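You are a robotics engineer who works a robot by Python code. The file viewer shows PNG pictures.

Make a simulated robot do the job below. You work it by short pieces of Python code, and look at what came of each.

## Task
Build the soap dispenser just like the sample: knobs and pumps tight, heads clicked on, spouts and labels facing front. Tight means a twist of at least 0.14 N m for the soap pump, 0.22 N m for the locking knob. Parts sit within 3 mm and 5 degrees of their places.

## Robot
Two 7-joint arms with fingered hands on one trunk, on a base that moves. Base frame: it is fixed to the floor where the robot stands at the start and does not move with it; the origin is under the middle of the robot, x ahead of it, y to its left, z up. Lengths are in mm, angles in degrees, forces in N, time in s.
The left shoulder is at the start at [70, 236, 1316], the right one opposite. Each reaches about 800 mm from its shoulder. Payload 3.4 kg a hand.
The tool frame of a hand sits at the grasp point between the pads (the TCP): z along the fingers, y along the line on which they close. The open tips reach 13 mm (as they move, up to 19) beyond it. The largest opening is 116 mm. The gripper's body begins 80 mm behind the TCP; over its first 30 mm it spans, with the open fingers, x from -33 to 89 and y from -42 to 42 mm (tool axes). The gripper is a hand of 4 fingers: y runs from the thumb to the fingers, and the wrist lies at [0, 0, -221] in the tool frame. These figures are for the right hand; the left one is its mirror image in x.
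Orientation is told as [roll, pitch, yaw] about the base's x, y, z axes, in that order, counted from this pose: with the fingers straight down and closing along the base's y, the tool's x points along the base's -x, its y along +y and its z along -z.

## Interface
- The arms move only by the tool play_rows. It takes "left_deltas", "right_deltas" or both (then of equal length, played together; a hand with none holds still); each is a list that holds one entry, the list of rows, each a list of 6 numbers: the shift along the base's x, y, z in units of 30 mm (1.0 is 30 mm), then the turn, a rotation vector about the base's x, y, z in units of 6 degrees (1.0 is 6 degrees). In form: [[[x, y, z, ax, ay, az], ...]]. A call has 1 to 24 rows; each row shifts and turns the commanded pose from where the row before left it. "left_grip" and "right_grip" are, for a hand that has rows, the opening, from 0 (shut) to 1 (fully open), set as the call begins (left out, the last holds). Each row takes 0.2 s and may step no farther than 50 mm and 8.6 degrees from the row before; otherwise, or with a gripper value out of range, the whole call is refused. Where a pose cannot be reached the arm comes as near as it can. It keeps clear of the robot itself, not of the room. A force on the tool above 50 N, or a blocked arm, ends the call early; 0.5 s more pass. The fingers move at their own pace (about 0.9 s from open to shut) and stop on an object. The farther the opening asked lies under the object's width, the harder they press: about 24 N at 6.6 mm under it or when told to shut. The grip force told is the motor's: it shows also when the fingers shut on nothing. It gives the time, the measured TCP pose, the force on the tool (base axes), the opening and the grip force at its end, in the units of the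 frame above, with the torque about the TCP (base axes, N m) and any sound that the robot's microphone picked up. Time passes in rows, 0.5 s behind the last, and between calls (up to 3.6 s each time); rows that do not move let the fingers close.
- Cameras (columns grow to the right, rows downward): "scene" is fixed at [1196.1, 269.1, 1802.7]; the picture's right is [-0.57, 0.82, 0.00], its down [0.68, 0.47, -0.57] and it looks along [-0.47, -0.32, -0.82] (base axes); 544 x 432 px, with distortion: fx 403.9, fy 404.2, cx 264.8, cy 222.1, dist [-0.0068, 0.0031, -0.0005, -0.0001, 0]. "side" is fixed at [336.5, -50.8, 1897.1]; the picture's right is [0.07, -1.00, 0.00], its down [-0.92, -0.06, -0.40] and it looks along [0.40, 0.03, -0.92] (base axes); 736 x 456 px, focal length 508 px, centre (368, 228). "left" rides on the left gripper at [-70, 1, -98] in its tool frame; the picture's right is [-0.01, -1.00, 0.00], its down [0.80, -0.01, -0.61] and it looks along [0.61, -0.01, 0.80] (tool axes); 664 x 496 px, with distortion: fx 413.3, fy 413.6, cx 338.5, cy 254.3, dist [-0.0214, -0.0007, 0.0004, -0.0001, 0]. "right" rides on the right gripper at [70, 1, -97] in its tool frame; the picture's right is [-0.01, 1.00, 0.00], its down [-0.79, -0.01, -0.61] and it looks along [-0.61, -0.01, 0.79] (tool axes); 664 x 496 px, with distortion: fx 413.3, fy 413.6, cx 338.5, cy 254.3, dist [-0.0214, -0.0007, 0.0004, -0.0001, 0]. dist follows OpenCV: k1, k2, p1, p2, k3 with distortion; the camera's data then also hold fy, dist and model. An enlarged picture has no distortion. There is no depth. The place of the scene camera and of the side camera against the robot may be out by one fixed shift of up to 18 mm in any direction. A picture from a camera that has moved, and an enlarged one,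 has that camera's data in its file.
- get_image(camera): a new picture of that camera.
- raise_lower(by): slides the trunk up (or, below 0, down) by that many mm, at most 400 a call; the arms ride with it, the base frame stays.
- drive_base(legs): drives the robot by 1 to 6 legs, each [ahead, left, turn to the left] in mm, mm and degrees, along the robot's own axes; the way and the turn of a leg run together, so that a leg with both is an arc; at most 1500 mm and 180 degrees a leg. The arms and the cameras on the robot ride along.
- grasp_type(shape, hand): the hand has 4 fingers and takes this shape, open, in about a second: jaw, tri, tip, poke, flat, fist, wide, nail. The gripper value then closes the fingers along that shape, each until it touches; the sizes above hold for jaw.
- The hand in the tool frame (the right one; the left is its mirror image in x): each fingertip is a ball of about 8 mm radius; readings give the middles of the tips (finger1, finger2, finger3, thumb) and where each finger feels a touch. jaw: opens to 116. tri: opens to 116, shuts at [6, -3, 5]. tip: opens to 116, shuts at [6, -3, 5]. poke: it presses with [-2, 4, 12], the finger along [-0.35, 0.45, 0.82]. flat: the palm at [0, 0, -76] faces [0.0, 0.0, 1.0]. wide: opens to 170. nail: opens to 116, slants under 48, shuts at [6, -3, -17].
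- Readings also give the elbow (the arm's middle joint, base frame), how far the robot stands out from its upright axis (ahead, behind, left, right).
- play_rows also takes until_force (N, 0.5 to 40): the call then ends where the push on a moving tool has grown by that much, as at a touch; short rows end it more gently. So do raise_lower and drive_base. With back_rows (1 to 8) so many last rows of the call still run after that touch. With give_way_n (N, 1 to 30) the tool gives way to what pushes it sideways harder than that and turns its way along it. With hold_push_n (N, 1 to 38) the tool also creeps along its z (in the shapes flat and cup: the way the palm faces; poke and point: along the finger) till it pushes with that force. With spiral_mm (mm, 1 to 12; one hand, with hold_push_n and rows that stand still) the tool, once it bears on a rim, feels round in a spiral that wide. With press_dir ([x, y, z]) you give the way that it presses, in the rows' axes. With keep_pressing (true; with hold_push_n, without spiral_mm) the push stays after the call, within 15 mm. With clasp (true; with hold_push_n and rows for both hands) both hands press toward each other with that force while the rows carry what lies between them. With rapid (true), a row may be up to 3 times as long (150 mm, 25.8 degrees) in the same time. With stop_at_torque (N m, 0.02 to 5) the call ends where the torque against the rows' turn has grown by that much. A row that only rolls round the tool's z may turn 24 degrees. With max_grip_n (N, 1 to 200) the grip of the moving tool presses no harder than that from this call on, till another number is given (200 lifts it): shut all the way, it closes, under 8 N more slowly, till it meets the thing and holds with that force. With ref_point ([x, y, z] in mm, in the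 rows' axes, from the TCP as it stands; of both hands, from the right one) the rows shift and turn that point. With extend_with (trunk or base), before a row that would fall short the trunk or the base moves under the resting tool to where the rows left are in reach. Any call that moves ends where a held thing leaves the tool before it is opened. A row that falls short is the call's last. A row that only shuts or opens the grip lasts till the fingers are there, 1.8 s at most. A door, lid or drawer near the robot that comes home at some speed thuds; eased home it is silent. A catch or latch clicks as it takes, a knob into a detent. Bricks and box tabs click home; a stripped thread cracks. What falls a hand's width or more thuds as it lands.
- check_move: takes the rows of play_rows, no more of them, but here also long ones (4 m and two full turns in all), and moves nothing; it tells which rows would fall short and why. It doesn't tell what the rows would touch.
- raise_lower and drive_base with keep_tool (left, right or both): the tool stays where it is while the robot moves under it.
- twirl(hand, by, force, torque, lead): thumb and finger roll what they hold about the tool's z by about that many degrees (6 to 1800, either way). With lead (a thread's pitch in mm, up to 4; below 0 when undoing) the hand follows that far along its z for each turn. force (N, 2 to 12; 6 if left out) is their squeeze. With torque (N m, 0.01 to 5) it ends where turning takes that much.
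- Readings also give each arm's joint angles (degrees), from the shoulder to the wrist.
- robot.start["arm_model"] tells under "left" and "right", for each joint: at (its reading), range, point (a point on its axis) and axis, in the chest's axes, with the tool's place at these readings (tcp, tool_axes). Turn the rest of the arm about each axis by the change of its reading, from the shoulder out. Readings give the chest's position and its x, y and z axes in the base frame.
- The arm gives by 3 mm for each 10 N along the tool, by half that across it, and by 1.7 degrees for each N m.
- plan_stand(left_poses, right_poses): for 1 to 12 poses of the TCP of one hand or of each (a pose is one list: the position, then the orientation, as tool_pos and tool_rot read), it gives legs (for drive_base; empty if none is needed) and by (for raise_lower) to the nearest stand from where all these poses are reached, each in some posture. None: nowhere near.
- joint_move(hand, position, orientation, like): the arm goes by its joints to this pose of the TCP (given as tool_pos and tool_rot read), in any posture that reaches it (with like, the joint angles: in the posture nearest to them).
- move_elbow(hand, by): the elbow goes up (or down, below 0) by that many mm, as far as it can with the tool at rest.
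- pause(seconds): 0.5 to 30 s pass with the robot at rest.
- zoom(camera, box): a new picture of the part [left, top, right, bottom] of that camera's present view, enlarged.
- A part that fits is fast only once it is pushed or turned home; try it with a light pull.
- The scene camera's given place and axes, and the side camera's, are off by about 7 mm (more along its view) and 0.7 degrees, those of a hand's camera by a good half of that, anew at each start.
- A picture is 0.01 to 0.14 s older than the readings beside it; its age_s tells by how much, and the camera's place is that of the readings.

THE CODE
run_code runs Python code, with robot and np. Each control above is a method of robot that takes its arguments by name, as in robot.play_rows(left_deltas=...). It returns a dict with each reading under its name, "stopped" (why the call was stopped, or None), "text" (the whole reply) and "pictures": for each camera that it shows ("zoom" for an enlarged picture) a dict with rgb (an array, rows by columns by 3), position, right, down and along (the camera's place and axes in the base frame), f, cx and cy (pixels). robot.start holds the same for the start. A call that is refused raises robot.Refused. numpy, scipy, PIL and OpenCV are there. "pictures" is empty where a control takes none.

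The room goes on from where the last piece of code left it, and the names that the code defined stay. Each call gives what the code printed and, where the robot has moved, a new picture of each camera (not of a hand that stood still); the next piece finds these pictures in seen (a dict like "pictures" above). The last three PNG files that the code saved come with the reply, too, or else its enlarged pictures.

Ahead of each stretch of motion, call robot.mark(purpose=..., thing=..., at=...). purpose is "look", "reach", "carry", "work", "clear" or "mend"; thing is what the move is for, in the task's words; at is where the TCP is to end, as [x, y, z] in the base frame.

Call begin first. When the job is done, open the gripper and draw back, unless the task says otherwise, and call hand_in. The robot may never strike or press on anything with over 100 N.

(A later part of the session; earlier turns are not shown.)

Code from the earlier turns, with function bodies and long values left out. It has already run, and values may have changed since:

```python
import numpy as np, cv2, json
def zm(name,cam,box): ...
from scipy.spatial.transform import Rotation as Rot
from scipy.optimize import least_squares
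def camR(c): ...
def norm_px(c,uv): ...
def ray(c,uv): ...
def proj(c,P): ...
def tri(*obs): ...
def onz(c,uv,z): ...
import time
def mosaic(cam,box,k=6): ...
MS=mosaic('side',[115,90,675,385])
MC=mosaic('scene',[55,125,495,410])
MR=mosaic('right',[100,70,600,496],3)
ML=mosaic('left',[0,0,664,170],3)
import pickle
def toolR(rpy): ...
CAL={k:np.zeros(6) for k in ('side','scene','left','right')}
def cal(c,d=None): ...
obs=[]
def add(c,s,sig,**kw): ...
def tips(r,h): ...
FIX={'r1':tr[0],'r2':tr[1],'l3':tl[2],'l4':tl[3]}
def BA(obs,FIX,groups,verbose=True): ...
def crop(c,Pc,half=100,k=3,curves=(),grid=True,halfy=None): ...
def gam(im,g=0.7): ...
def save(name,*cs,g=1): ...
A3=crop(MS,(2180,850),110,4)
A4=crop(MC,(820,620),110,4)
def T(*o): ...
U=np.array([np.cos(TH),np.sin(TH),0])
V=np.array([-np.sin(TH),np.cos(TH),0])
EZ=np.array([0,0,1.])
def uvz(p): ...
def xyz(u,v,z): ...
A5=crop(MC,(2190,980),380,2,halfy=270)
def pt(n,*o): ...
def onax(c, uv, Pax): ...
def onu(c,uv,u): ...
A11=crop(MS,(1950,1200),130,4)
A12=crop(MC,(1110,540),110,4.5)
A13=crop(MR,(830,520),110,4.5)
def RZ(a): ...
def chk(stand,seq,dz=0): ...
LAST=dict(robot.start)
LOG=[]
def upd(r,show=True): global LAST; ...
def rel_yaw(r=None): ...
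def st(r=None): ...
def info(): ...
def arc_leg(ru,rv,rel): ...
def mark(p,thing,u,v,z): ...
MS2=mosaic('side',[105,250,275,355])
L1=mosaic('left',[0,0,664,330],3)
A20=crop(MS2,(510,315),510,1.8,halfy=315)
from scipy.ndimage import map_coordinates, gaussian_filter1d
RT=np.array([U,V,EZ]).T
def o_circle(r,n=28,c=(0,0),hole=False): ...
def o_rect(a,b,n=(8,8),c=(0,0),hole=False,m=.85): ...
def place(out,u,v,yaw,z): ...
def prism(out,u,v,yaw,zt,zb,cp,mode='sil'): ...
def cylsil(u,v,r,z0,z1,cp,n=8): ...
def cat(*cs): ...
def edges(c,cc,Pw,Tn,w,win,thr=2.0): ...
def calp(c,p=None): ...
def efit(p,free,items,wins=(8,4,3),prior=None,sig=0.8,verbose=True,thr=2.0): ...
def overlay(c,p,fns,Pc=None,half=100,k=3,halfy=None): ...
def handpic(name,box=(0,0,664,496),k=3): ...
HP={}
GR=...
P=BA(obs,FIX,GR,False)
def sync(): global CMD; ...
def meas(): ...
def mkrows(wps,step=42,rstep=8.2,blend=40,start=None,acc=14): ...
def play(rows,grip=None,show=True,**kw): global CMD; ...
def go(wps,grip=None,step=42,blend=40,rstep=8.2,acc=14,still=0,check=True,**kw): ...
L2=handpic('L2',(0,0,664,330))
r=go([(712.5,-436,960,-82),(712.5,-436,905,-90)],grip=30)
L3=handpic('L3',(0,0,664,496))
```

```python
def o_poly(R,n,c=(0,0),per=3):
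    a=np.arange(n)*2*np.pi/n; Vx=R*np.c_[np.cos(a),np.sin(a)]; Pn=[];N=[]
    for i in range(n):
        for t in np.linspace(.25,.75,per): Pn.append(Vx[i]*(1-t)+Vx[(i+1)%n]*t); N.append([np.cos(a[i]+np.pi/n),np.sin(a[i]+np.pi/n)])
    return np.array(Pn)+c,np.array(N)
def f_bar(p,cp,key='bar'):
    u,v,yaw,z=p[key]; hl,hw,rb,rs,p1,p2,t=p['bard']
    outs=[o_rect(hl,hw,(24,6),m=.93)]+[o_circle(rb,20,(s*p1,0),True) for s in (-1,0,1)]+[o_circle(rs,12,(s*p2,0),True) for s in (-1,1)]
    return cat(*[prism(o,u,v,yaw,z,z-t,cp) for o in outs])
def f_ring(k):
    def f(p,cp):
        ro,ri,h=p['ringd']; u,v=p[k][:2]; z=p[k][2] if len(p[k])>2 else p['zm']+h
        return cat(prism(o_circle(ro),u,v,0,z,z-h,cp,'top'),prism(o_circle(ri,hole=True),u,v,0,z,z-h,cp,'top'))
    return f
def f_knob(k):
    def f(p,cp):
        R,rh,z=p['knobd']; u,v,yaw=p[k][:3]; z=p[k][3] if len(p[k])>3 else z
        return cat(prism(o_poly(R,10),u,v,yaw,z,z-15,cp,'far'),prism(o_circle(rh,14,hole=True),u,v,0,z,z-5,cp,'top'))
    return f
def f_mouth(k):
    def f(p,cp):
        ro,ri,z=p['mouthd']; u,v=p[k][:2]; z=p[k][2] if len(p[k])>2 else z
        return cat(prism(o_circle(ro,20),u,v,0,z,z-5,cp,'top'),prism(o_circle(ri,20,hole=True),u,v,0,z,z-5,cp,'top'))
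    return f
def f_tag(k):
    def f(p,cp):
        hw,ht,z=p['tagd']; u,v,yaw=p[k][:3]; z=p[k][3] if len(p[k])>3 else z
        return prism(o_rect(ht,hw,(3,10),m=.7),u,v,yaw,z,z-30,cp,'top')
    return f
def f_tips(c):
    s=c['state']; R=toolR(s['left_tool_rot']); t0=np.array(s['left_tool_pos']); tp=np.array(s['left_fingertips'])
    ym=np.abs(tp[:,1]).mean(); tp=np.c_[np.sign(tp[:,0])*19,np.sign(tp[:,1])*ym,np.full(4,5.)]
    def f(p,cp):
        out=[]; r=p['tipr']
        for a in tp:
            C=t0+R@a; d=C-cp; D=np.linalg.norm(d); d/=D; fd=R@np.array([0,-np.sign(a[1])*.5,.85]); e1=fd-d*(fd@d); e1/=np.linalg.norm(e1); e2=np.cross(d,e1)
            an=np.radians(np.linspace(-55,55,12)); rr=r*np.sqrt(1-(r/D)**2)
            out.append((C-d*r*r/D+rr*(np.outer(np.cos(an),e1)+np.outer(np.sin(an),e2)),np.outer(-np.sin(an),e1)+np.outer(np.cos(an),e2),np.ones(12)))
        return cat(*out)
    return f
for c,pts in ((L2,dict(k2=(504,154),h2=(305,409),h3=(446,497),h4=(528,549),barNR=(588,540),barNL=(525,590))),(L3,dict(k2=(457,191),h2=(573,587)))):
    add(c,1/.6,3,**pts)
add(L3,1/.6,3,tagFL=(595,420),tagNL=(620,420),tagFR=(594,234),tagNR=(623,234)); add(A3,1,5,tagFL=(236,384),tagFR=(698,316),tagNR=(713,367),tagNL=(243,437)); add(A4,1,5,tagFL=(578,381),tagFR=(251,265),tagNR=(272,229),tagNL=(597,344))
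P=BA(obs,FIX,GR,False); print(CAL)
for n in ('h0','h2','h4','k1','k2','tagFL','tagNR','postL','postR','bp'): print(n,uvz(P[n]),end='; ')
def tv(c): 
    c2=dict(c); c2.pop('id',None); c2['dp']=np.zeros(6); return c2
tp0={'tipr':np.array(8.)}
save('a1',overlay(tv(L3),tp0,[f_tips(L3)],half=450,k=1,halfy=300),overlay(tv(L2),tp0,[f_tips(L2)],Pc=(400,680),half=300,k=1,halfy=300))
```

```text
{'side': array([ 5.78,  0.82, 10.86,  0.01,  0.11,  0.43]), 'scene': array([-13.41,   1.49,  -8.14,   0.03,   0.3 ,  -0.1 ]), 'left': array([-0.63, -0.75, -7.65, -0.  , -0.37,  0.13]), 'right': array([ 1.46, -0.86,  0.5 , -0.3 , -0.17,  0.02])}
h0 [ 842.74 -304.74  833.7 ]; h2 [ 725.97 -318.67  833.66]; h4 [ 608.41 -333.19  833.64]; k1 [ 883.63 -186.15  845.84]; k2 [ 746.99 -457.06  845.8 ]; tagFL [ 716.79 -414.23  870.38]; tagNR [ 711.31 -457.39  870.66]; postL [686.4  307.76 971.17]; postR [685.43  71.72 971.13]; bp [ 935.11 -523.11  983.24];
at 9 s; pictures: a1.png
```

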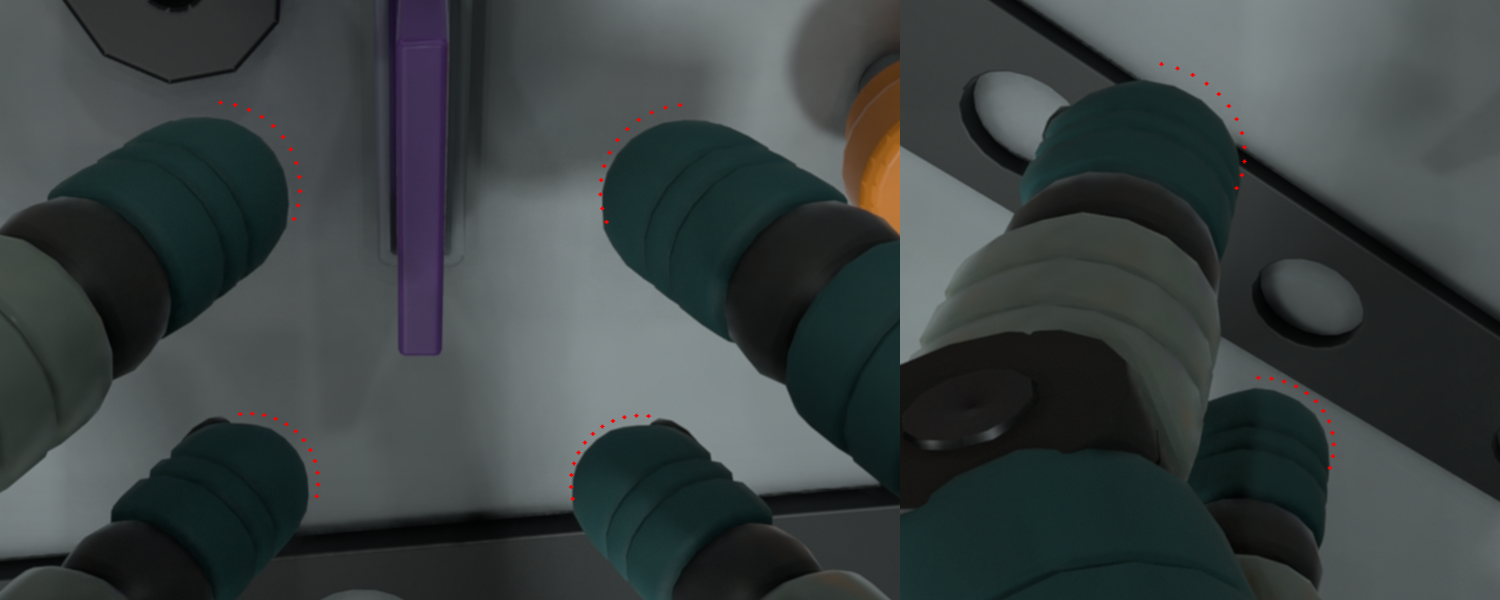

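```python
W={'zm':np.array(828.7),'tipr':np.array(7.8)}
q=lambda n:uvz(P[n])
W['bar']=np.r_[q('h2')[:2],np.degrees(np.arctan2(*(q('h0')-q('h4'))[[1,0]])),q('h2')[2]]; W['bard']=np.array([135,23.7,13,5,70,118,4.5]); W['ringd']=np.array([20,12.8,8.])
for k in ('ringp','ringo','ringg','bp','bo','bg'): W[k]=q(k)[:2]
W['mouthd']=np.array([12,8,q('bp')[2]]); W['knobd']=np.array([15,4.3,q('k1')[2]]); W['tagd']=np.array([22,2.8,870.5])
W['tagp']=np.r_[(q('tagFL')+q('tagNR'))[:2]/2,0]; W['tagg']=W['tagp']+[0,-80,0]; W['tago']=W['tagp']+[0,-160,0]
vtx=uvz(onz(cal(A3),(714,126),q('k2')[2]))-q('k2'); W['k2']=np.r_[q('k2')[:2],np.degrees(np.arctan2(vtx[1],vtx[0]))%36]; print(np.linalg.norm(vtx))
for k in CAL: W['cam_'+k]=CAL[k].copy()
for k in ('L1','L2','L3','R0'): W['dp_'+k]=np.zeros(6)
fx=[f_bar]+[f_ring(k) for k in ('ringp','ringo','ringg')]+[f_mouth(k) for k in ('bp','bo','bg')]+[f_knob('k2')]+[f_tag(k) for k in ('tagp','tagg','tago')]
W=efit(W,['bar','bard','ringd','ringp','ringo','ringg','bp','bo','bg','mouthd','knobd','k2','tagp','tagg','tago','tagd','zm'],[(c,f) for c in (MS,MC) for f in fx if not(c is MS and f is fx[3])],wins=(6,4,3))
for k in W:
    if not k.startswith(('cam','dp','_')): print(k,W[k],end='; ')
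save('a2',overlay(MS,W,[f_bar],half=220,k=1,halfy=370),overlay(MS,W,fx[7:],half=330,k=1.2,halfy=150),overlay(MS,W,fx[1:2],half=70,k=3))
```

```text
14.815422755192118
fit [(138, 0.27), (51, 0.56), (51, 0.57), (36, 0.49), (36, 0.29), (35, 0.22), (27, 0.32), (26, 0.17), (26, 0.1), (26, 0.13), (139, 0.53), (48, 0.74), (49, 0.76), (52, 0.05), (37, 0.81), (36, 0.9), (38, 0.22), (28, 0.53), (26, 0.18), (26, 0.2), (26, 0.1)]
zm 24094.217250807516; tipr 7.8; bar [ 725.8  -318.9     6.98  834.01]; bard [135.06  23.99  13.     4.65  70.04 118.02   4.95]; ringd [    19.93     12.55 -23255.52]; ringp [ 965.29 -236.7 ]; ringo [ 959.24 -309.93]; ringg [ 524.23 -487.34]; bp [ 935.94 -524.29]; bo [ 815.57 -549.9 ]; bg [ 541.96 -597.93]; mouthd [ 11.95   7.88 982.79]; knobd [ 14.93   4.49 846.72]; tagd [ 21.79   2.77 870.34]; tagp [ 714.21 -435.93   -0.18]; tagg [ 713.86 -515.83   -0.08]; tago [ 713.45 -595.62    0.01]; k2 [ 746.53 -457.05   11.16];
at 9 s; pictures: a2.png
```

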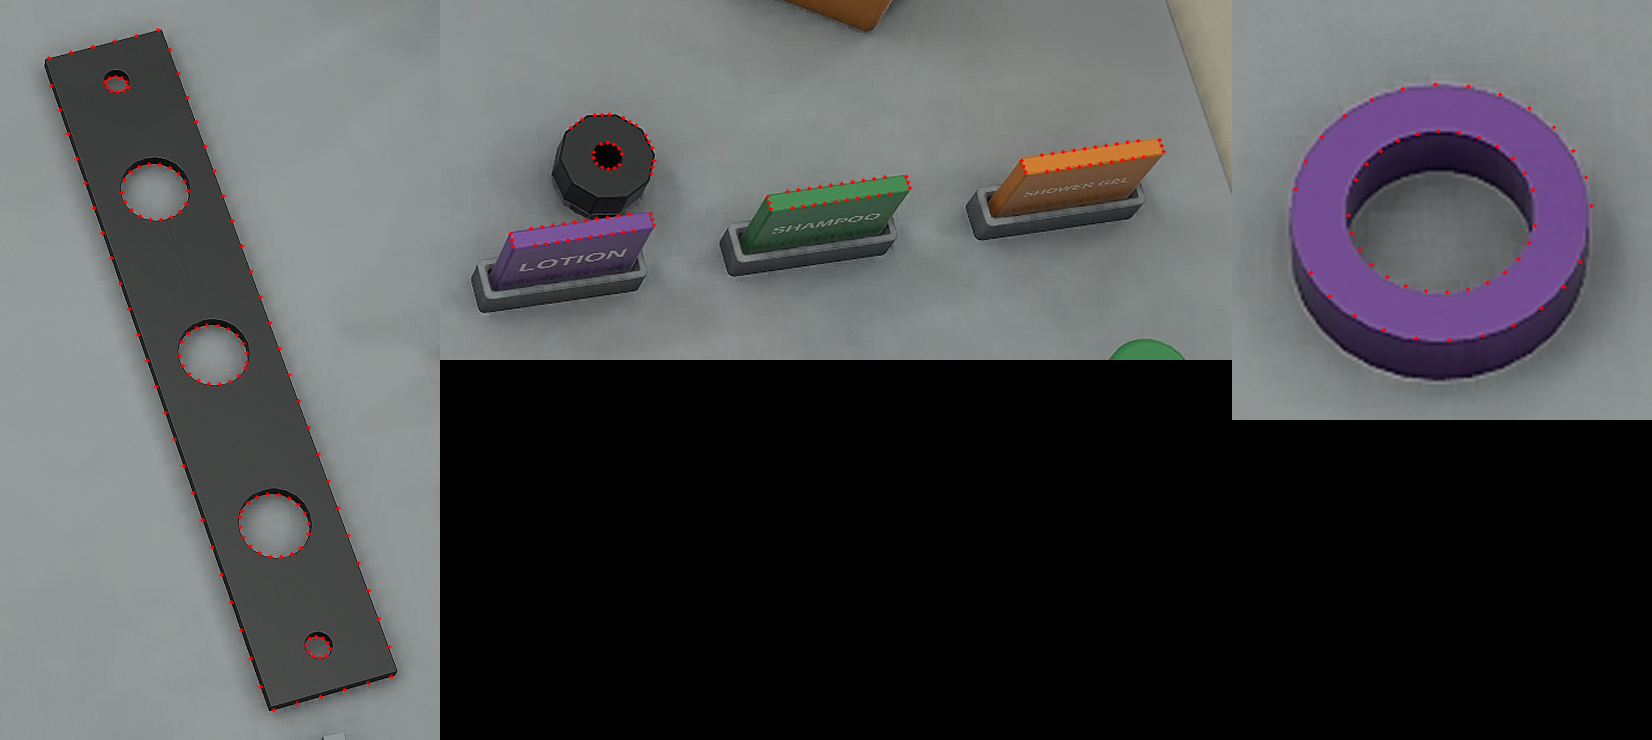

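```python
W['zm']=np.array(829.); W['ringd']=np.array([19.95,12.55,9.8]); W['bard']=np.array([135,24,13,4.65,70,118,5.])
W['st']=np.r_[(q('postL')+q('postR'))[:2]/2,-0.2,830.5]; W['postd']=np.array([8,3.9,122,140.5]); W['sockd']=np.array([26.2,33.5]); W['recd']=np.array([-71.5,18.5,101.]); W['slotd']=np.array([-38,21.,1.9,1.5,24.])
def stp(p,a,b):
    u,v,yaw,z=p['st']; d=RZ(yaw)@[a,b,0]; return u+d[0],v+d[1]
def f_posts(p,cp):
    r,rs,hs,ht=p['postd']; z=p['st'][3]; o=[]
    for s in (-1,1):
        u,v=stp(p,0,s*118); o+=[cylsil(u,v,r,z+10,z+hs-4,cp,10),cylsil(u,v,rs,z+hs+9,z+ht-2,cp,4),prism(o_circle(rs,12),u,v,0,z+ht,z,cp,'far'),prism(o_circle(r,16),u,v,0,z+hs,z,cp,'near')]
    return cat(*o)
def f_socks(p,cp):
    a,h=p['sockd']; z=p['st'][3]
    return cat(*[prism(o_rect(a,a,(7,7),hole=True,m=.75),*stp(p,0,s*70),p['st'][2],z+h,z,cp,'sil') for s in (-1,0,1)])
def f_rec(p,cp):
    c,a,b=p['recd']; z=p['st'][3]
    return prism(o_rect(a,b,(5,16),hole=True,m=.8),*stp(p,c,0),p['st'][2],z+5.3,z,cp,'sil')
def f_slots(p,cp):
    c,s,a,b,h=p['slotd']; z=p['st'][3]
    return cat(*[prism(o_rect(b,a,(2,2),m=.4),*stp(p,c,k*70+j*s),p['st'][2],z+h,z,cp,'top') for k in (-1,0,1) for j in (-1,1)])
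cA=cal(A20)
for n,uv in [('blk L',(467,659)),('blk R',(687,627)),('wall L back in',(456,620)),('wall R back in',(699,585)),('wall L front in',(457,668)),('blk L back',(467,652))]: print(n,uvz(onz(cA,uv,854.5))-[*W['st'][:2],0])
for n,uv in [('rec',(463,768)),('rec',(1502,610)),('rec',(461,952)),('sock',(495,381))]: print(n,uvz(onz(cA,uv,830.5))-[*W['st'][:2],0])
for n,uv in [('rec',(1511,790)),('rec',(450,955))]: print(n,uvz(onz(cA,uv,836))-[*W['st'][:2],0])
for n,uv in [('sock',(698,550)),('sock',(701,287)),('sock',(422,333)),('sock o',(718,562))]: print(n,uvz(onz(cA,uv,864))-[*W['st'][:2],0])
```

```text
blk L [-37.6   91.75 854.5 ]
blk R [-37.92  50.08 854.5 ]
wall L back in [-29.53  93.93 854.5 ]
wall R back in [-29.93  47.77 854.5 ]
wall L front in [-39.08  93.62 854.5 ]
blk L back [-36.21  91.76 854.5 ]
rec [-51.74 101.77 830.5 ]
rec [-52.12 -99.77 830.5 ]
rec [-87.85 101.7  830.5 ]
sock [ 26.59  96.43 830.5 ]
rec [ -89.63 -100.43  836.  ]
rec [-89.54 101.58 836.  ]
sock [-26.05  44.57 864.  ]
sock [ 27.14  43.77 864.  ]
sock [ 26.23  97.42 864.  ]
sock o [-29.04  40.8  864.  ]
at 9 s; pictures: none, as the robot has not moved
```

```python
W['st']=W['st']+[0.3,0.6,0,0]; W['recd']=np.array([-70.5,18.9,101.]); W['slotd']=np.array([-37.9,21.,1.9,1.5,24.])
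fb=[f_posts,f_socks,f_rec,f_slots]
def mkmask(c,polys,k=1):
    m=np.zeros(c['rgb'].shape[:2],np.uint8)
    for p_ in polys: cv2.fillPoly(m,[np.array(np.array(p_)*k,np.int32)],1)
    c['mask']=m
mkmask(MC,[[(790,425),(870,430),(915,430),(915,478),(970,470),(1020,470),(1018,522),(1075,515),(1128,512),(1128,562),(1180,565),(1180,660),(700,700)]],2)
W=efit(W,['st','postd','sockd','recd','slotd'],[(c,f) for c in (MS2,MC) for f in fb],wins=(5,3,3),prior=lambda p:[(p['sockd']-[26.2,33.5])/[1,.5],(p['slotd'][4]-24)/1,(p['postd'][2]-122)/1])
for k in ('st','postd','sockd','recd','slotd'): print(k,W[k],end='; ')
def fingermask(c):
    im=c['rgb'].astype(int); m=((im[...,1]>im[...,0]*1.25)&(im[...,2]>im[...,1]*0.85)&(im[...,2]>im[...,0]*1.2)).astype(np.uint8)
    return m
def hand_mask(c,grow=12):
    s=c['state']; R=toolR(s['left_tool_rot']); t0=np.array(s['left_tool_pos']); cc=cal(c); m=np.zeros(c['rgb'].shape[:2],np.uint8)
    for a in np.array(s['left_fingertips']):
        sg=np.sign(a[1]) if abs(a[1])>1 else 1; base=np.array([19*np.sign(a[0]),27*sg,-85]); mid=(a+base)/2+[0,sg*(22 if abs(a[1])<45 else 10),0]
        for (p0,r0),(p1,r1) in (((a,8),(mid,13)),((mid,13),(base,13))):
            for t in np.linspace(0,1,14):
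                Pw=t0+R@(p0+(p1-p0)*t); z=(Pw-cc['position'])@cc['along']
                if z>15:
                    uv=proj(cc,Pw); rr=c['f']*(r0+(r1-r0)*t)/z*1.12+grow
                    if np.all(np.abs(uv)<1e4): cv2.circle(m,(int(uv[0]),int(uv[1])),int(rr),1,-1)
    c['mask']=m
TV={}
for c in (L1,L2,L3): TV[c['id']]=tv(c); hand_mask(c)
mkmask(MR,[[(0,220),(100,300),(220,600),(200,1000),(300,1280),(0,1280)],[(1500,200),(1360,280),(1350,550),(1250,590),(1270,950),(1180,1280),(1500,1280)]])
W['cam_left']=CAL['left']+[0.5,0,0,0,0,0]
W0=efit(W,['cam_left','tipr'],[(TV[k],f_tips(HP[k])) for k in ('L1','L2','L3')],wins=(25,12,6,4),sig=2,prior=lambda p:[(p['cam_left'][3:]-CAL['left'][3:])/.05],thr=1)
print(W0['cam_left'],W0['tipr'],W0['_sd'])
save('a1',overlay(TV['L3'],W0,[f_tips(L3)],half=350,k=1,halfy=280),overlay(TV['L2'],W0,[f_tips(L2)],Pc=(400,680),half=200,k=1,halfy=280),overlay(TV['L2'],W0,[f_tips(L2)],Pc=(1680,680),half=200,k=1,halfy=280))
save('a2',overlay(MS2,W,fb,half=480,k=1.5,halfy=270))
```

```text
Traceback (most recent call last):
  File "code30", line 9, in <module>
    W=efit(W,['st','postd','sockd','recd','slotd'],[(c,f) for c in (MS2,MC) for f in fb],wins=(5,3,3),prior=lambda p:[(p['sockd']-[26.2,33.5])/[1,.5],(p['slotd'][4]-24)/1,(p['postd'][2]-122)/1])
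  File "code24", line 54, in efit
    p={k:np.array(v,float) for k,v in p.items()}; sizes=[p[k].size for k in free]
         ~~~~~~~~^^^^^^^^^
TypeError: float() argument must be a string or a real number, not 'dict'
at 9 s; pictures: none, as the robot has not moved
```

```python
_efit=efit
def efit(p,*a,**k): return _efit({x:y for x,y in p.items() if x!='_sd'},*a,**k)
W=efit(W,['st','postd','sockd','recd','slotd'],[(c,f) for c in (MS2,MC) for f in fb],wins=(5,3,3),prior=lambda p:[(p['sockd']-[26.2,33.5])/[1,.5],(p['slotd'][4]-24)/1,(p['postd'][2]-122)/1])
for k in ('st','postd','sockd','recd','slotd'): print(k,W[k],end='; ')
def hand_mask(c,grow=12):
    s=c['state']; R=toolR(s['left_tool_rot']); t0=np.array(s['left_tool_pos']); cc=cal(c); m=np.zeros(c['rgb'].shape[:2],np.uint8)
    for a in np.array(s['left_fingertips']):
        sg=np.sign(a[1]) if abs(a[1])>1 else 1; base=np.array([19*np.sign(a[0]),27*sg,-85]); mid=(a+base)/2+[0,sg*(22 if abs(a[1])<45 else 10),0]
        for (p0,r0),(p1,r1) in (((a,8),(mid,13)),((mid,13),(base,13))):
            for t in np.linspace(0,1,14):
                Pw=t0+R@(p0+(p1-p0)*t); z=(Pw-cc['position'])@cc['along']
                if z>15:
                    uv=proj(cc,Pw); rr=c['f']*(r0+(r1-r0)*t)/z*1.12+grow
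                    if np.all(np.abs(uv)<1e4): cv2.circle(m,(int(uv[0]),int(uv[1])),int(rr),1,-1)
    c['mask']=m
TV={}
for c in (L1,L2,L3): TV[c['id']]=tv(c); hand_mask(c)
mkmask(MR,[[(0,220),(100,300),(220,600),(200,1000),(300,1280),(0,1280)],[(1500,200),(1360,280),(1350,550),(1250,590),(1270,950),(1180,1280),(1500,1280)]])
W['cam_left']=CAL['left']+[0.5,0,0,0,0,0]
W0=efit(W,['cam_left','tipr'],[(TV[k],f_tips(HP[k])) for k in ('L1','L2','L3')],wins=(25,12,6,4),sig=2,prior=lambda p:[(p['cam_left'][3:]-CAL['left'][3:])/.05],thr=1)
print(W0['cam_left'],W0['tipr'],W0['_sd'])
save('a1',overlay(TV['L3'],W0,[f_tips(L3)],half=350,k=1,halfy=280),overlay(TV['L2'],W0,[f_tips(L2)],Pc=(400,680),half=200,k=1,halfy=280),overlay(TV['L2'],W0,[f_tips(L2)],Pc=(1680,680),half=200,k=1,halfy=280))
save('a2',overlay(MS2,W,fb,half=480,k=1.5,halfy=270))
```

```text
fit [(76, 0.62), (80, 0.23), (42, 0.28), (48, 0.2), (81, 0.73), (37, 1.62), (37, 0.67), (42, 0.35)]
st [685.86 190.    -0.22 830.58]; postd [  6.98   3.72 121.66 139.93]; sockd [26.09 33.45]; recd [-70.94  18.84 101.01]; slotd [-37.67  21.2    1.7    1.37  22.95]; fit [(13, 1.84), (46, 1.41), (48, 0.8)]
[-0.17 -1.57 -8.74 -0.01 -0.37  0.13] 7.309212939315425 {'tipr': array(0.1), 'cam_left': array([0.14, 0.18, 0.31, 0.05, 0.05, 0.04])}
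at 9 s; pictures: a1.png, a2.png
```

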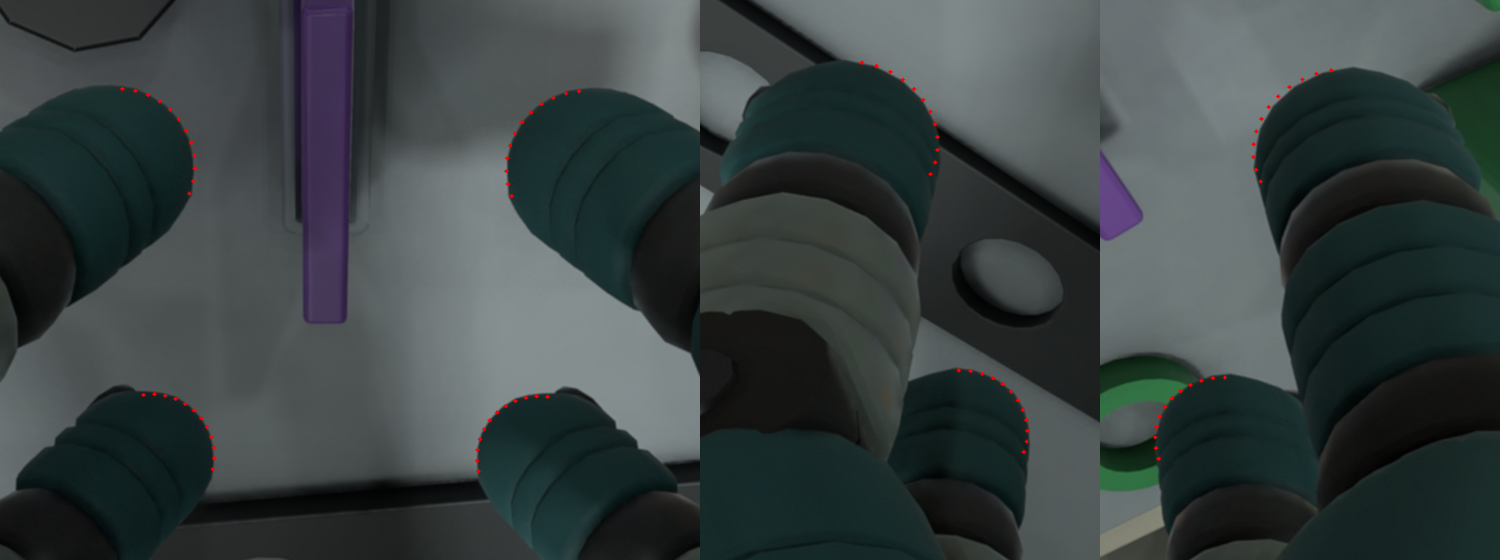

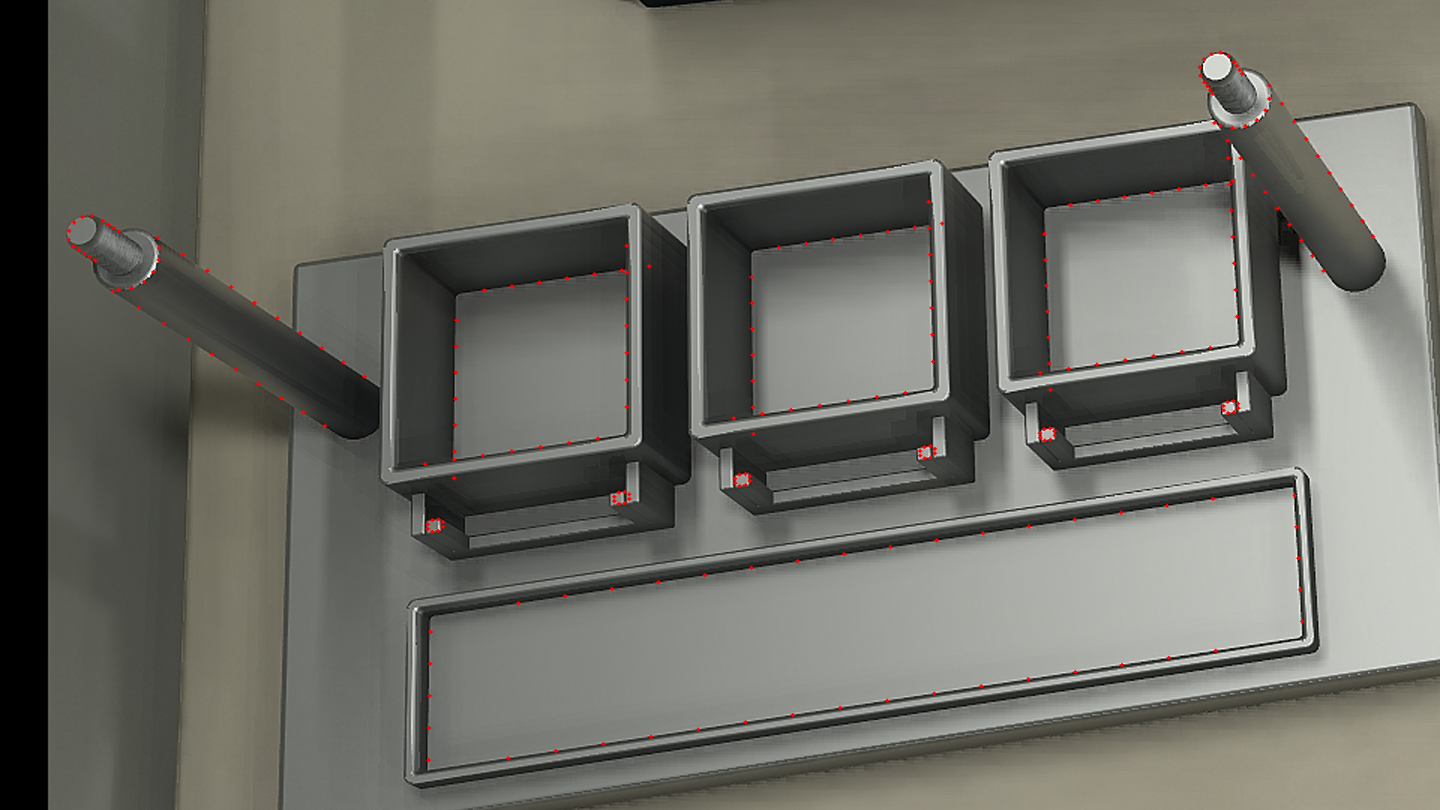

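```python
W['tipr']=W0['tipr']
def cprior(p):
    r=[]
    for k in ('side','scene'): r+=[p['cam_'+k][:3]/14,p['cam_'+k][3:]/0.5]
    for k in ('left','right'): r+=[p['cam_'+k][:3]/np.array([2.5,2.5,5]),p['cam_'+k][3:]/0.3]
    for k in p:
        if k.startswith('dp_'): r.append(p[k]/np.array([.6,.6,.6,.12,.12,.12]))
    r.append((p['bar'][3]-5-p['zm'])/.2)
    return r
fT=fx[8:]
items=[(c,f) for c in (MS,MC) for f in fx if not(c is MS and f is fx[3])]+[(c,f) for c in (MS2,MC) for f in fb]
items+=[(MR,f) for f in (f_bar,fx[1],fx[2],fx[3],fx[5],*fT)]+[(L1,f_bar),(L1,fx[3]),(L2,f_bar),(L2,fx[7]),(L2,fT[0]),(L2,fT[1]),(L3,f_bar),(L3,fx[7]),(L3,fT[0])]
for k in ('L2','L3'): TV[k]['wt']=.35
tipitems=[(TV[k],f_tips(HP[k])) for k in ('L2','L3')]
W['cam_left']=(W0['cam_left']+CAL['left'])/2
free=['bar','ringp','ringo','ringg','bp','bo','bg','mouthd','knobd','k2','tagp','tagg','tago','tagd','zm','st','postd','tipr']+[k for k in W if k.startswith(('cam_','dp_'))]
t=time.time(); W=efit(W,free,items+tipitems,wins=(10,6,4,3),prior=cprior); print(time.time()-t)
for k in free: print(k,W[k],W['_sd'][k])
```

```text
fit [(138, 0.07), (51, 0.09), (51, 0.09), (36, 0.08), (36, 0.06), (35, 0.08), (27, 0.12), (26, 0.51), (26, 0.29), (26, 0.16), (139, 0.07), (48, 0.11), (49, 0.08), (52, 0.09), (37, 0.05), (36, 0.16), (38, 0.14), (28, 0.18), (26, 0.11), (26, 0.11), (26, 0.08), (78, 0.31), (76, 0.2), (42, 0.37), (48, 0.25), (82, 0.23), (47, 2.04), (40, 1.1), (42, 0.61), (135, 0.1), (54, 0.18), (52, 0.15), (51, 0.08), (38, 0.15), (26, 0.19), (26, 0.15), (26, 0.09), (86, 0.15), (51, 0.08), (100, 0.18), (28, 0.11), (26, 0.46), (24, 0.56), (35, 0.33), (27, 0.12), (26, 0.51), (35, 1.03), (47, 0.57)]
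352.524272441864
bar [ 724.72 -319.58    7.22  834.67] [0.51 0.45 0.13 0.59]
ringp [ 963.73 -236.25] [0.64 0.75]
ringo [ 958.03 -309.53] [0.53 0.74]
ringg [ 523.65 -488.9 ] [0.44 0.57]
bp [ 935.91 -523.89] [0.46 0.71]
bo [ 815.72 -550.2 ] [0.48 0.53]
bg [ 542.24 -599.5 ] [0.54 0.55]
mouthd [ 11.96   7.87 983.36] [0.05 0.05 0.61]
knobd [ 15.     4.87 847.23] [0.07 0.06 0.63]
k2 [ 746.08 -457.71   11.16] [0.42 0.44 1.09]
tagp [ 713.63 -436.53    0.16] [0.41 0.43 0.25]
tagg [ 713.64 -516.67    0.27] [0.43 0.44 0.36]
tago [ 713.6  -596.6     0.31] [0.53 0.47 0.53]
tagd [ 21.79   2.86 870.87] [0.06 0.03 0.59]
zm 829.378550796025 0.599512108891649
st [682.71 188.77  -0.03 832.11] [1.46 0.48 0.13 0.75]
postd [  6.93   3.83 121.68 139.63] [0.06 0.11 0.33 0.48]
tipr 7.306273016353973 0.15708377322211073
cam_side [ 6.26  0.19  9.86 -0.07  0.13  0.22] [1.35 1.12 0.7  0.04 0.07 0.12]
cam_scene [-10.2    0.58  -7.47   0.08   0.13  -0.35] [1.86 0.91 0.74 0.03 0.09 0.1 ]
cam_left [-0.66 -2.32 -7.91 -0.37 -0.15  0.09] [0.28 0.31 0.45 0.1  0.11 0.1 ]
cam_right [-0.72 -0.43  0.63 -0.26  0.   -0.14] [1.08 0.88 0.84 0.12 0.13 0.14]
dp_L1 [ 0.51 -0.4   0.07 -0.07 -0.08  0.03] [0.46 0.46 0.41 0.09 0.1  0.08]
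dp_L2 [-0.47  0.03  0.3   0.04  0.16 -0.03] [0.4  0.4  0.41 0.09 0.08 0.07]
dp_L3 [-0.05  0.43 -0.34  0.01 -0.05 -0.02] [0.39 0.4  0.4  0.09 0.1  0.08]
dp_R0 [-0.01 -0.04 -0.02 -0.01 -0.04  0.02] [0.59 0.59 0.59 0.11 0.11 0.11]
at 9 s; pictures: none, as the robot has not moved
```

```python
for k in CAL: CAL[k]=W['cam_'+k].copy()
for k,c in (('L1',L1),('L2',L2),('L3',L3),('R0',MR)): c['dp']=W['dp_'+k].copy()
pickle.dump({k:v for k,v in W.items()},open('/workdir/im/W.pkl','wb'))
def settrue(c):
    global CMD
    s=c['state']; CMD=np.r_[uvz(c['tcp']+c['dp'][:3]),rel_yaw(s)+c['dp'][5]]
settrue(L3); print(CMD)
def shut(n=15,gap=0,**kw):
    r=play([[0.]*6],grip=gap,max_grip_n=n,**kw); print('    tips',r['left_fingertips']); return r
go([(713.6,-436.5,888,-89.8),(713.6,-436.5,871.3,-89.8)],step=14,acc=7,blend=8)
r=shut(15)
```

```text
[ 711.09 -434.22  903.36  -90.  ]
t 10.4 uvz [ 712.7  -437.37  871.7 ] rot [0.1, 0.4, -77.6] yaw -90.0 F [0.4, -0.9, 0.5] M [-0.02, -0.03, -0.02] gap 28.6 gf 0.0 stopped None
    left joints allow a turn about the tool's z of: [250.0, -120.0]
    rows 4 meas-cmd [-0.9  -0.87  0.4  -0.18]
t 12.2 uvz [ 712.84 -437.2   871.6 ] rot [0.1, 0.3, -77.6] yaw -90.0 F [0.6, -0.5, -0.3] M [0.02, -0.03, -0.03] gap 2.8 gf 15.1 stopped None
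    left_mean force: [0.1, 0.24, -0.04] | left_touch: [[-19.0, 3.2, 3.9], [19.6, 2.8, 4.0], [18.8, -2.4, 3.7], [-18.4, -3.1, 3.6]] | left joints allow a turn about the tool's z of: [250.0, -120.0]
    tips [[-18.3, 7.4, 4.0], [19.0, 7.9, 3.6], [19.1, -8.4, 4.0], [-19.4, -8.4, 4.7]]
at 12 s; pictures: scene, left, side
```

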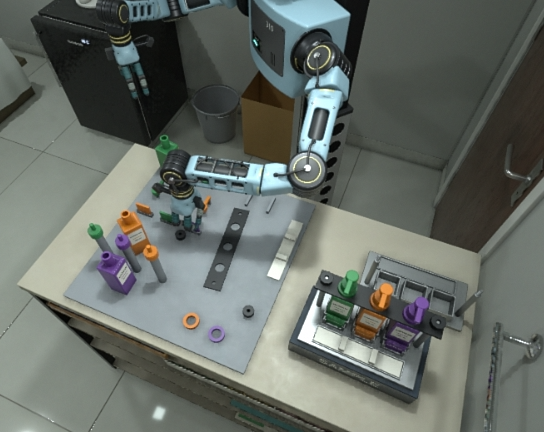

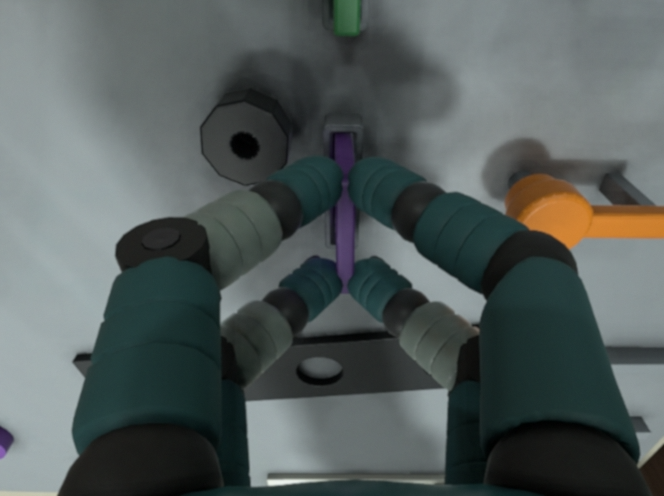

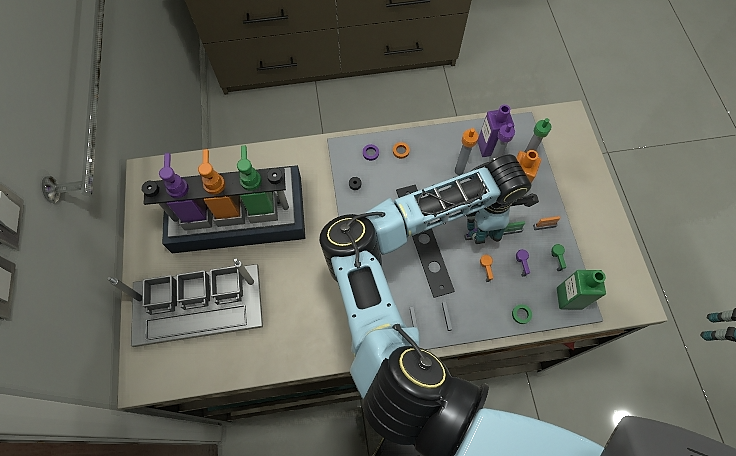

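```python
L4=handpic('L4',(0,0,664,496),2); hand_mask(L4)
mark('carry','lotion tag',651,118.8,876)
go([(713.6,-436.5,925,-90),(598,10,945,-90),(605,118.8,930,-90),(650,118.8,912,-90)],blend=[25,90,35]); info()
L5=handpic('L5',(0,0,664,496)); hand_mask(L5); save('a1',cv2.resize(L5['rgb'],None,fx=.6,fy=.6,interpolation=cv2.INTER_AREA),g=.8)
```

```text
t 16.4 uvz [651.57 120.41 913.6 ] rot [0.0, 0.3, -77.6] yaw -90.0 F [-0.4, 0.9, -0.4] M [0.02, -0.02, 0.01] gap 2.4 gf 15.3 stopped None
    left_touch: [[-19.3, 2.8, 3.9], [19.7, 3.9, 4.1], [18.3, -3.2, 3.9], [-19.2, -2.7, 4.1]] | left joints allow a turn about the tool's z of: [170.0, -200.0]
    rows 18 meas-cmd [1.57 1.61 1.6  0.02]
joints [55.5, 133.8, -99.6, 98.6, 112.2, -53.5, -4.4] elbow [ 404.14   71.11 1307.7 ] base [ 170.01 -320.19] -40.2 chest z 1215.1
tips [[-18.3, 7.4, 4.0], [19.0, 7.9, 3.6], [19.1, -8.4, 4.0], [-19.4, -8.4, 4.7]]
at 16 s; pictures: scene, left, side, a1.png
```

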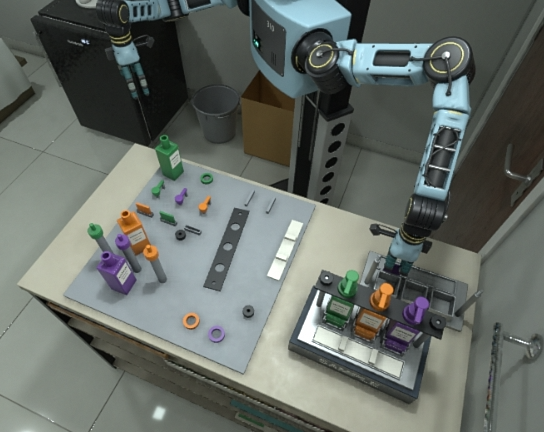

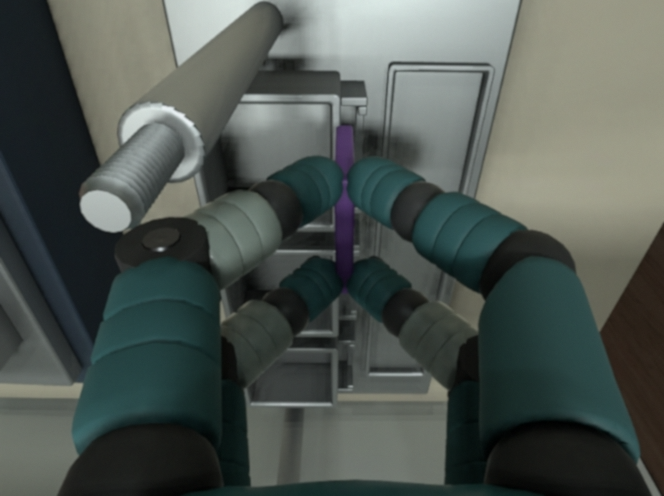

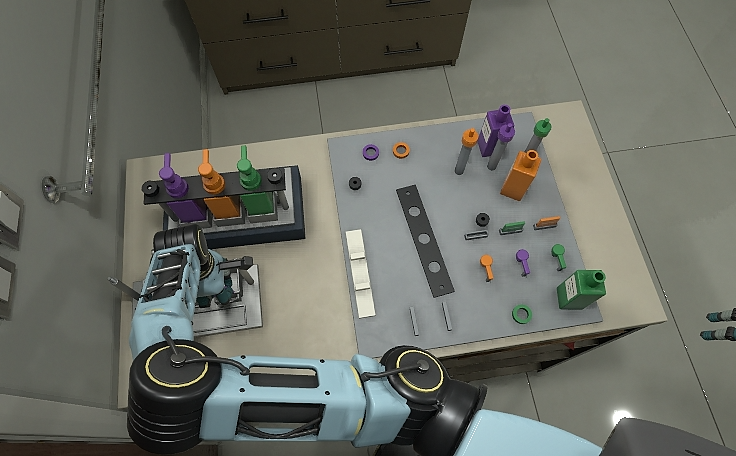

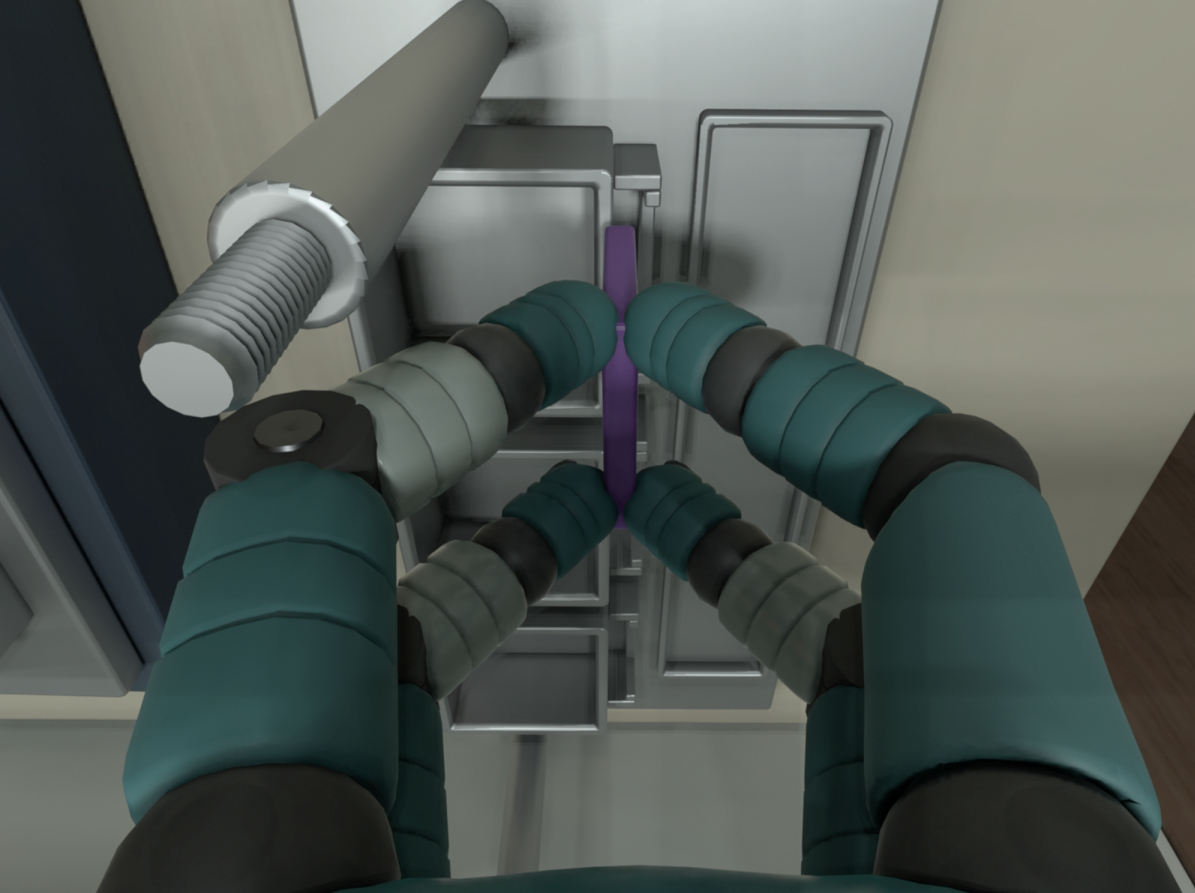

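```python
c5=calp(L5); s=1/.6
def px(c,uv,z,s=1/.6): return uvz(onz(calp(c),np.array(uv)*s+(s-1)/2,z))
for z in (854,856):
    print(z,[px(L5,uv,z)[:2] for uv in ((614,189),(646,191),(660,206),(646,206),(612,703),(625,700),(612,575))])
print('stud',[px(L5,(187,379),z) for z in (971,973)])
def f_held(k,hh=40):
    def f(p,cp):
        hw,ht,_=p['tagd']; u,v,yaw,z=p[k]
        a=prism(o_rect(ht,hw,(3,10),m=.6),u,v,yaw,z,z-p['tagh'],cp,'sil'); return a
    return f
W['dp_L5']=np.zeros(6)
def f_post1(i):
    def f(p,cp):
        r,rs,hs,ht=p['postd']; z=p['st'][3]; u,v=stp(p,0,i*118)
        return cat(cylsil(u,v,r,z+10,z+hs-8,cp,10),cylsil(u,v,rs,z+hs+9,z+ht-3,cp,6),prism(o_circle(p['studtop'],16),u,v,0,z+ht,z,cp,'top'),prism(o_circle(r,24),u,v,0,z+hs,z,cp,'top'))
    return f
W['studtop']=np.array(2.9)
W1=dict(W); W1['st']=np.array([684.5,189.5,0,831.5])
save('a2',overlay(L5,W1,[f_post1(-1),f_socks,f_rec,f_slots],Pc=(860,620),half=660,k=.9,halfy=620))
```

```text
854 [array([651.95,  97.01]), array([644.97,  97.39]), array([641.75, 100.64]), array([644.84, 100.67]), array([650.52, 287.36]), array([645.69, 285.41]), array([651.2 , 218.23])]
856 [array([651.97,  96.36]), array([645.07,  96.74]), array([641.89,  99.95]), array([644.94,  99.97]), array([650.55, 284.39]), array([645.78, 282.46]), array([651.22, 216.1 ])]
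stud [array([684.15,  73.24, 971.  ]), array([682.82,  71.99, 973.  ])]
at 16 s; pictures: a2.png
```

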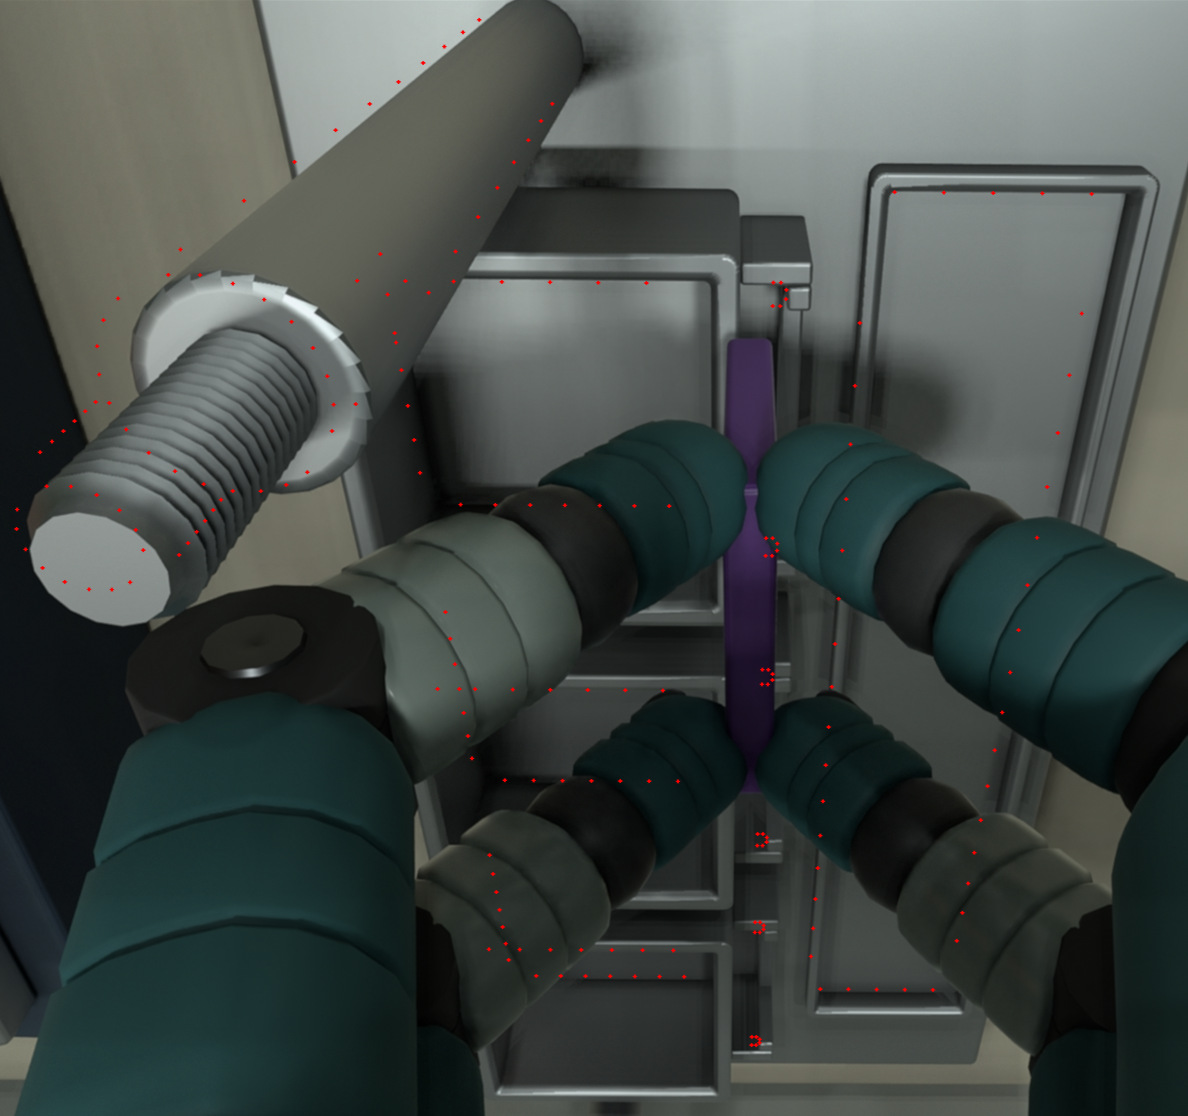

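```python
W1['st']=np.array([682.3,190.3,0.3,832.6])
fL=[f_post1(-1),f_socks,f_rec,f_slots]
W1=efit(W1,['st','studtop'],[(L5,f) for f in fL],wins=(16,10,6,4),thr=1)
print(W1['st'],W1['studtop'])
W2=efit(W1,['st','dp_L5','postd','studtop','sockd','recd','slotd'],[(L5,f) for f in fL]+[(MS2,f) for f in fb]+[(MC,f_posts)],wins=(6,4,3),prior=lambda p:[p['dp_L5']/np.array([1,1,1,.15,.15,.15])],thr=1)
for k in ['st','dp_L5','postd','studtop','sockd','recd','slotd']: print(k,W2[k])
save('a1',overlay(L5,W2,fL,Pc=(860,620),half=660,k=.9,halfy=620))
```

```text
fit [(47, 1.31), (8, 2.74), (16, 0.98), (21, 1.09)]
[681.79 189.19   0.2  833.64] 2.23669930115846
fit [(43, 0.23), (15, 0.88), (14, 0.05), (23, 0.51), (77, 0.31), (79, 0.3), (42, 0.08), (48, 0.13), (82, 0.27)]
st [682.71 188.76  -0.02 832.35]
dp_L5 [ 0.73  0.09 -1.47  0.21  0.07  0.03]
postd [  6.96   3.86 121.75 139.94]
studtop 2.5074751174554786
sockd [25.94 32.47]
recd [-70.94  18.7  100.81]
slotd [-38.1   20.86   1.51   1.4   23.92]
at 16 s; pictures: a1.png
```

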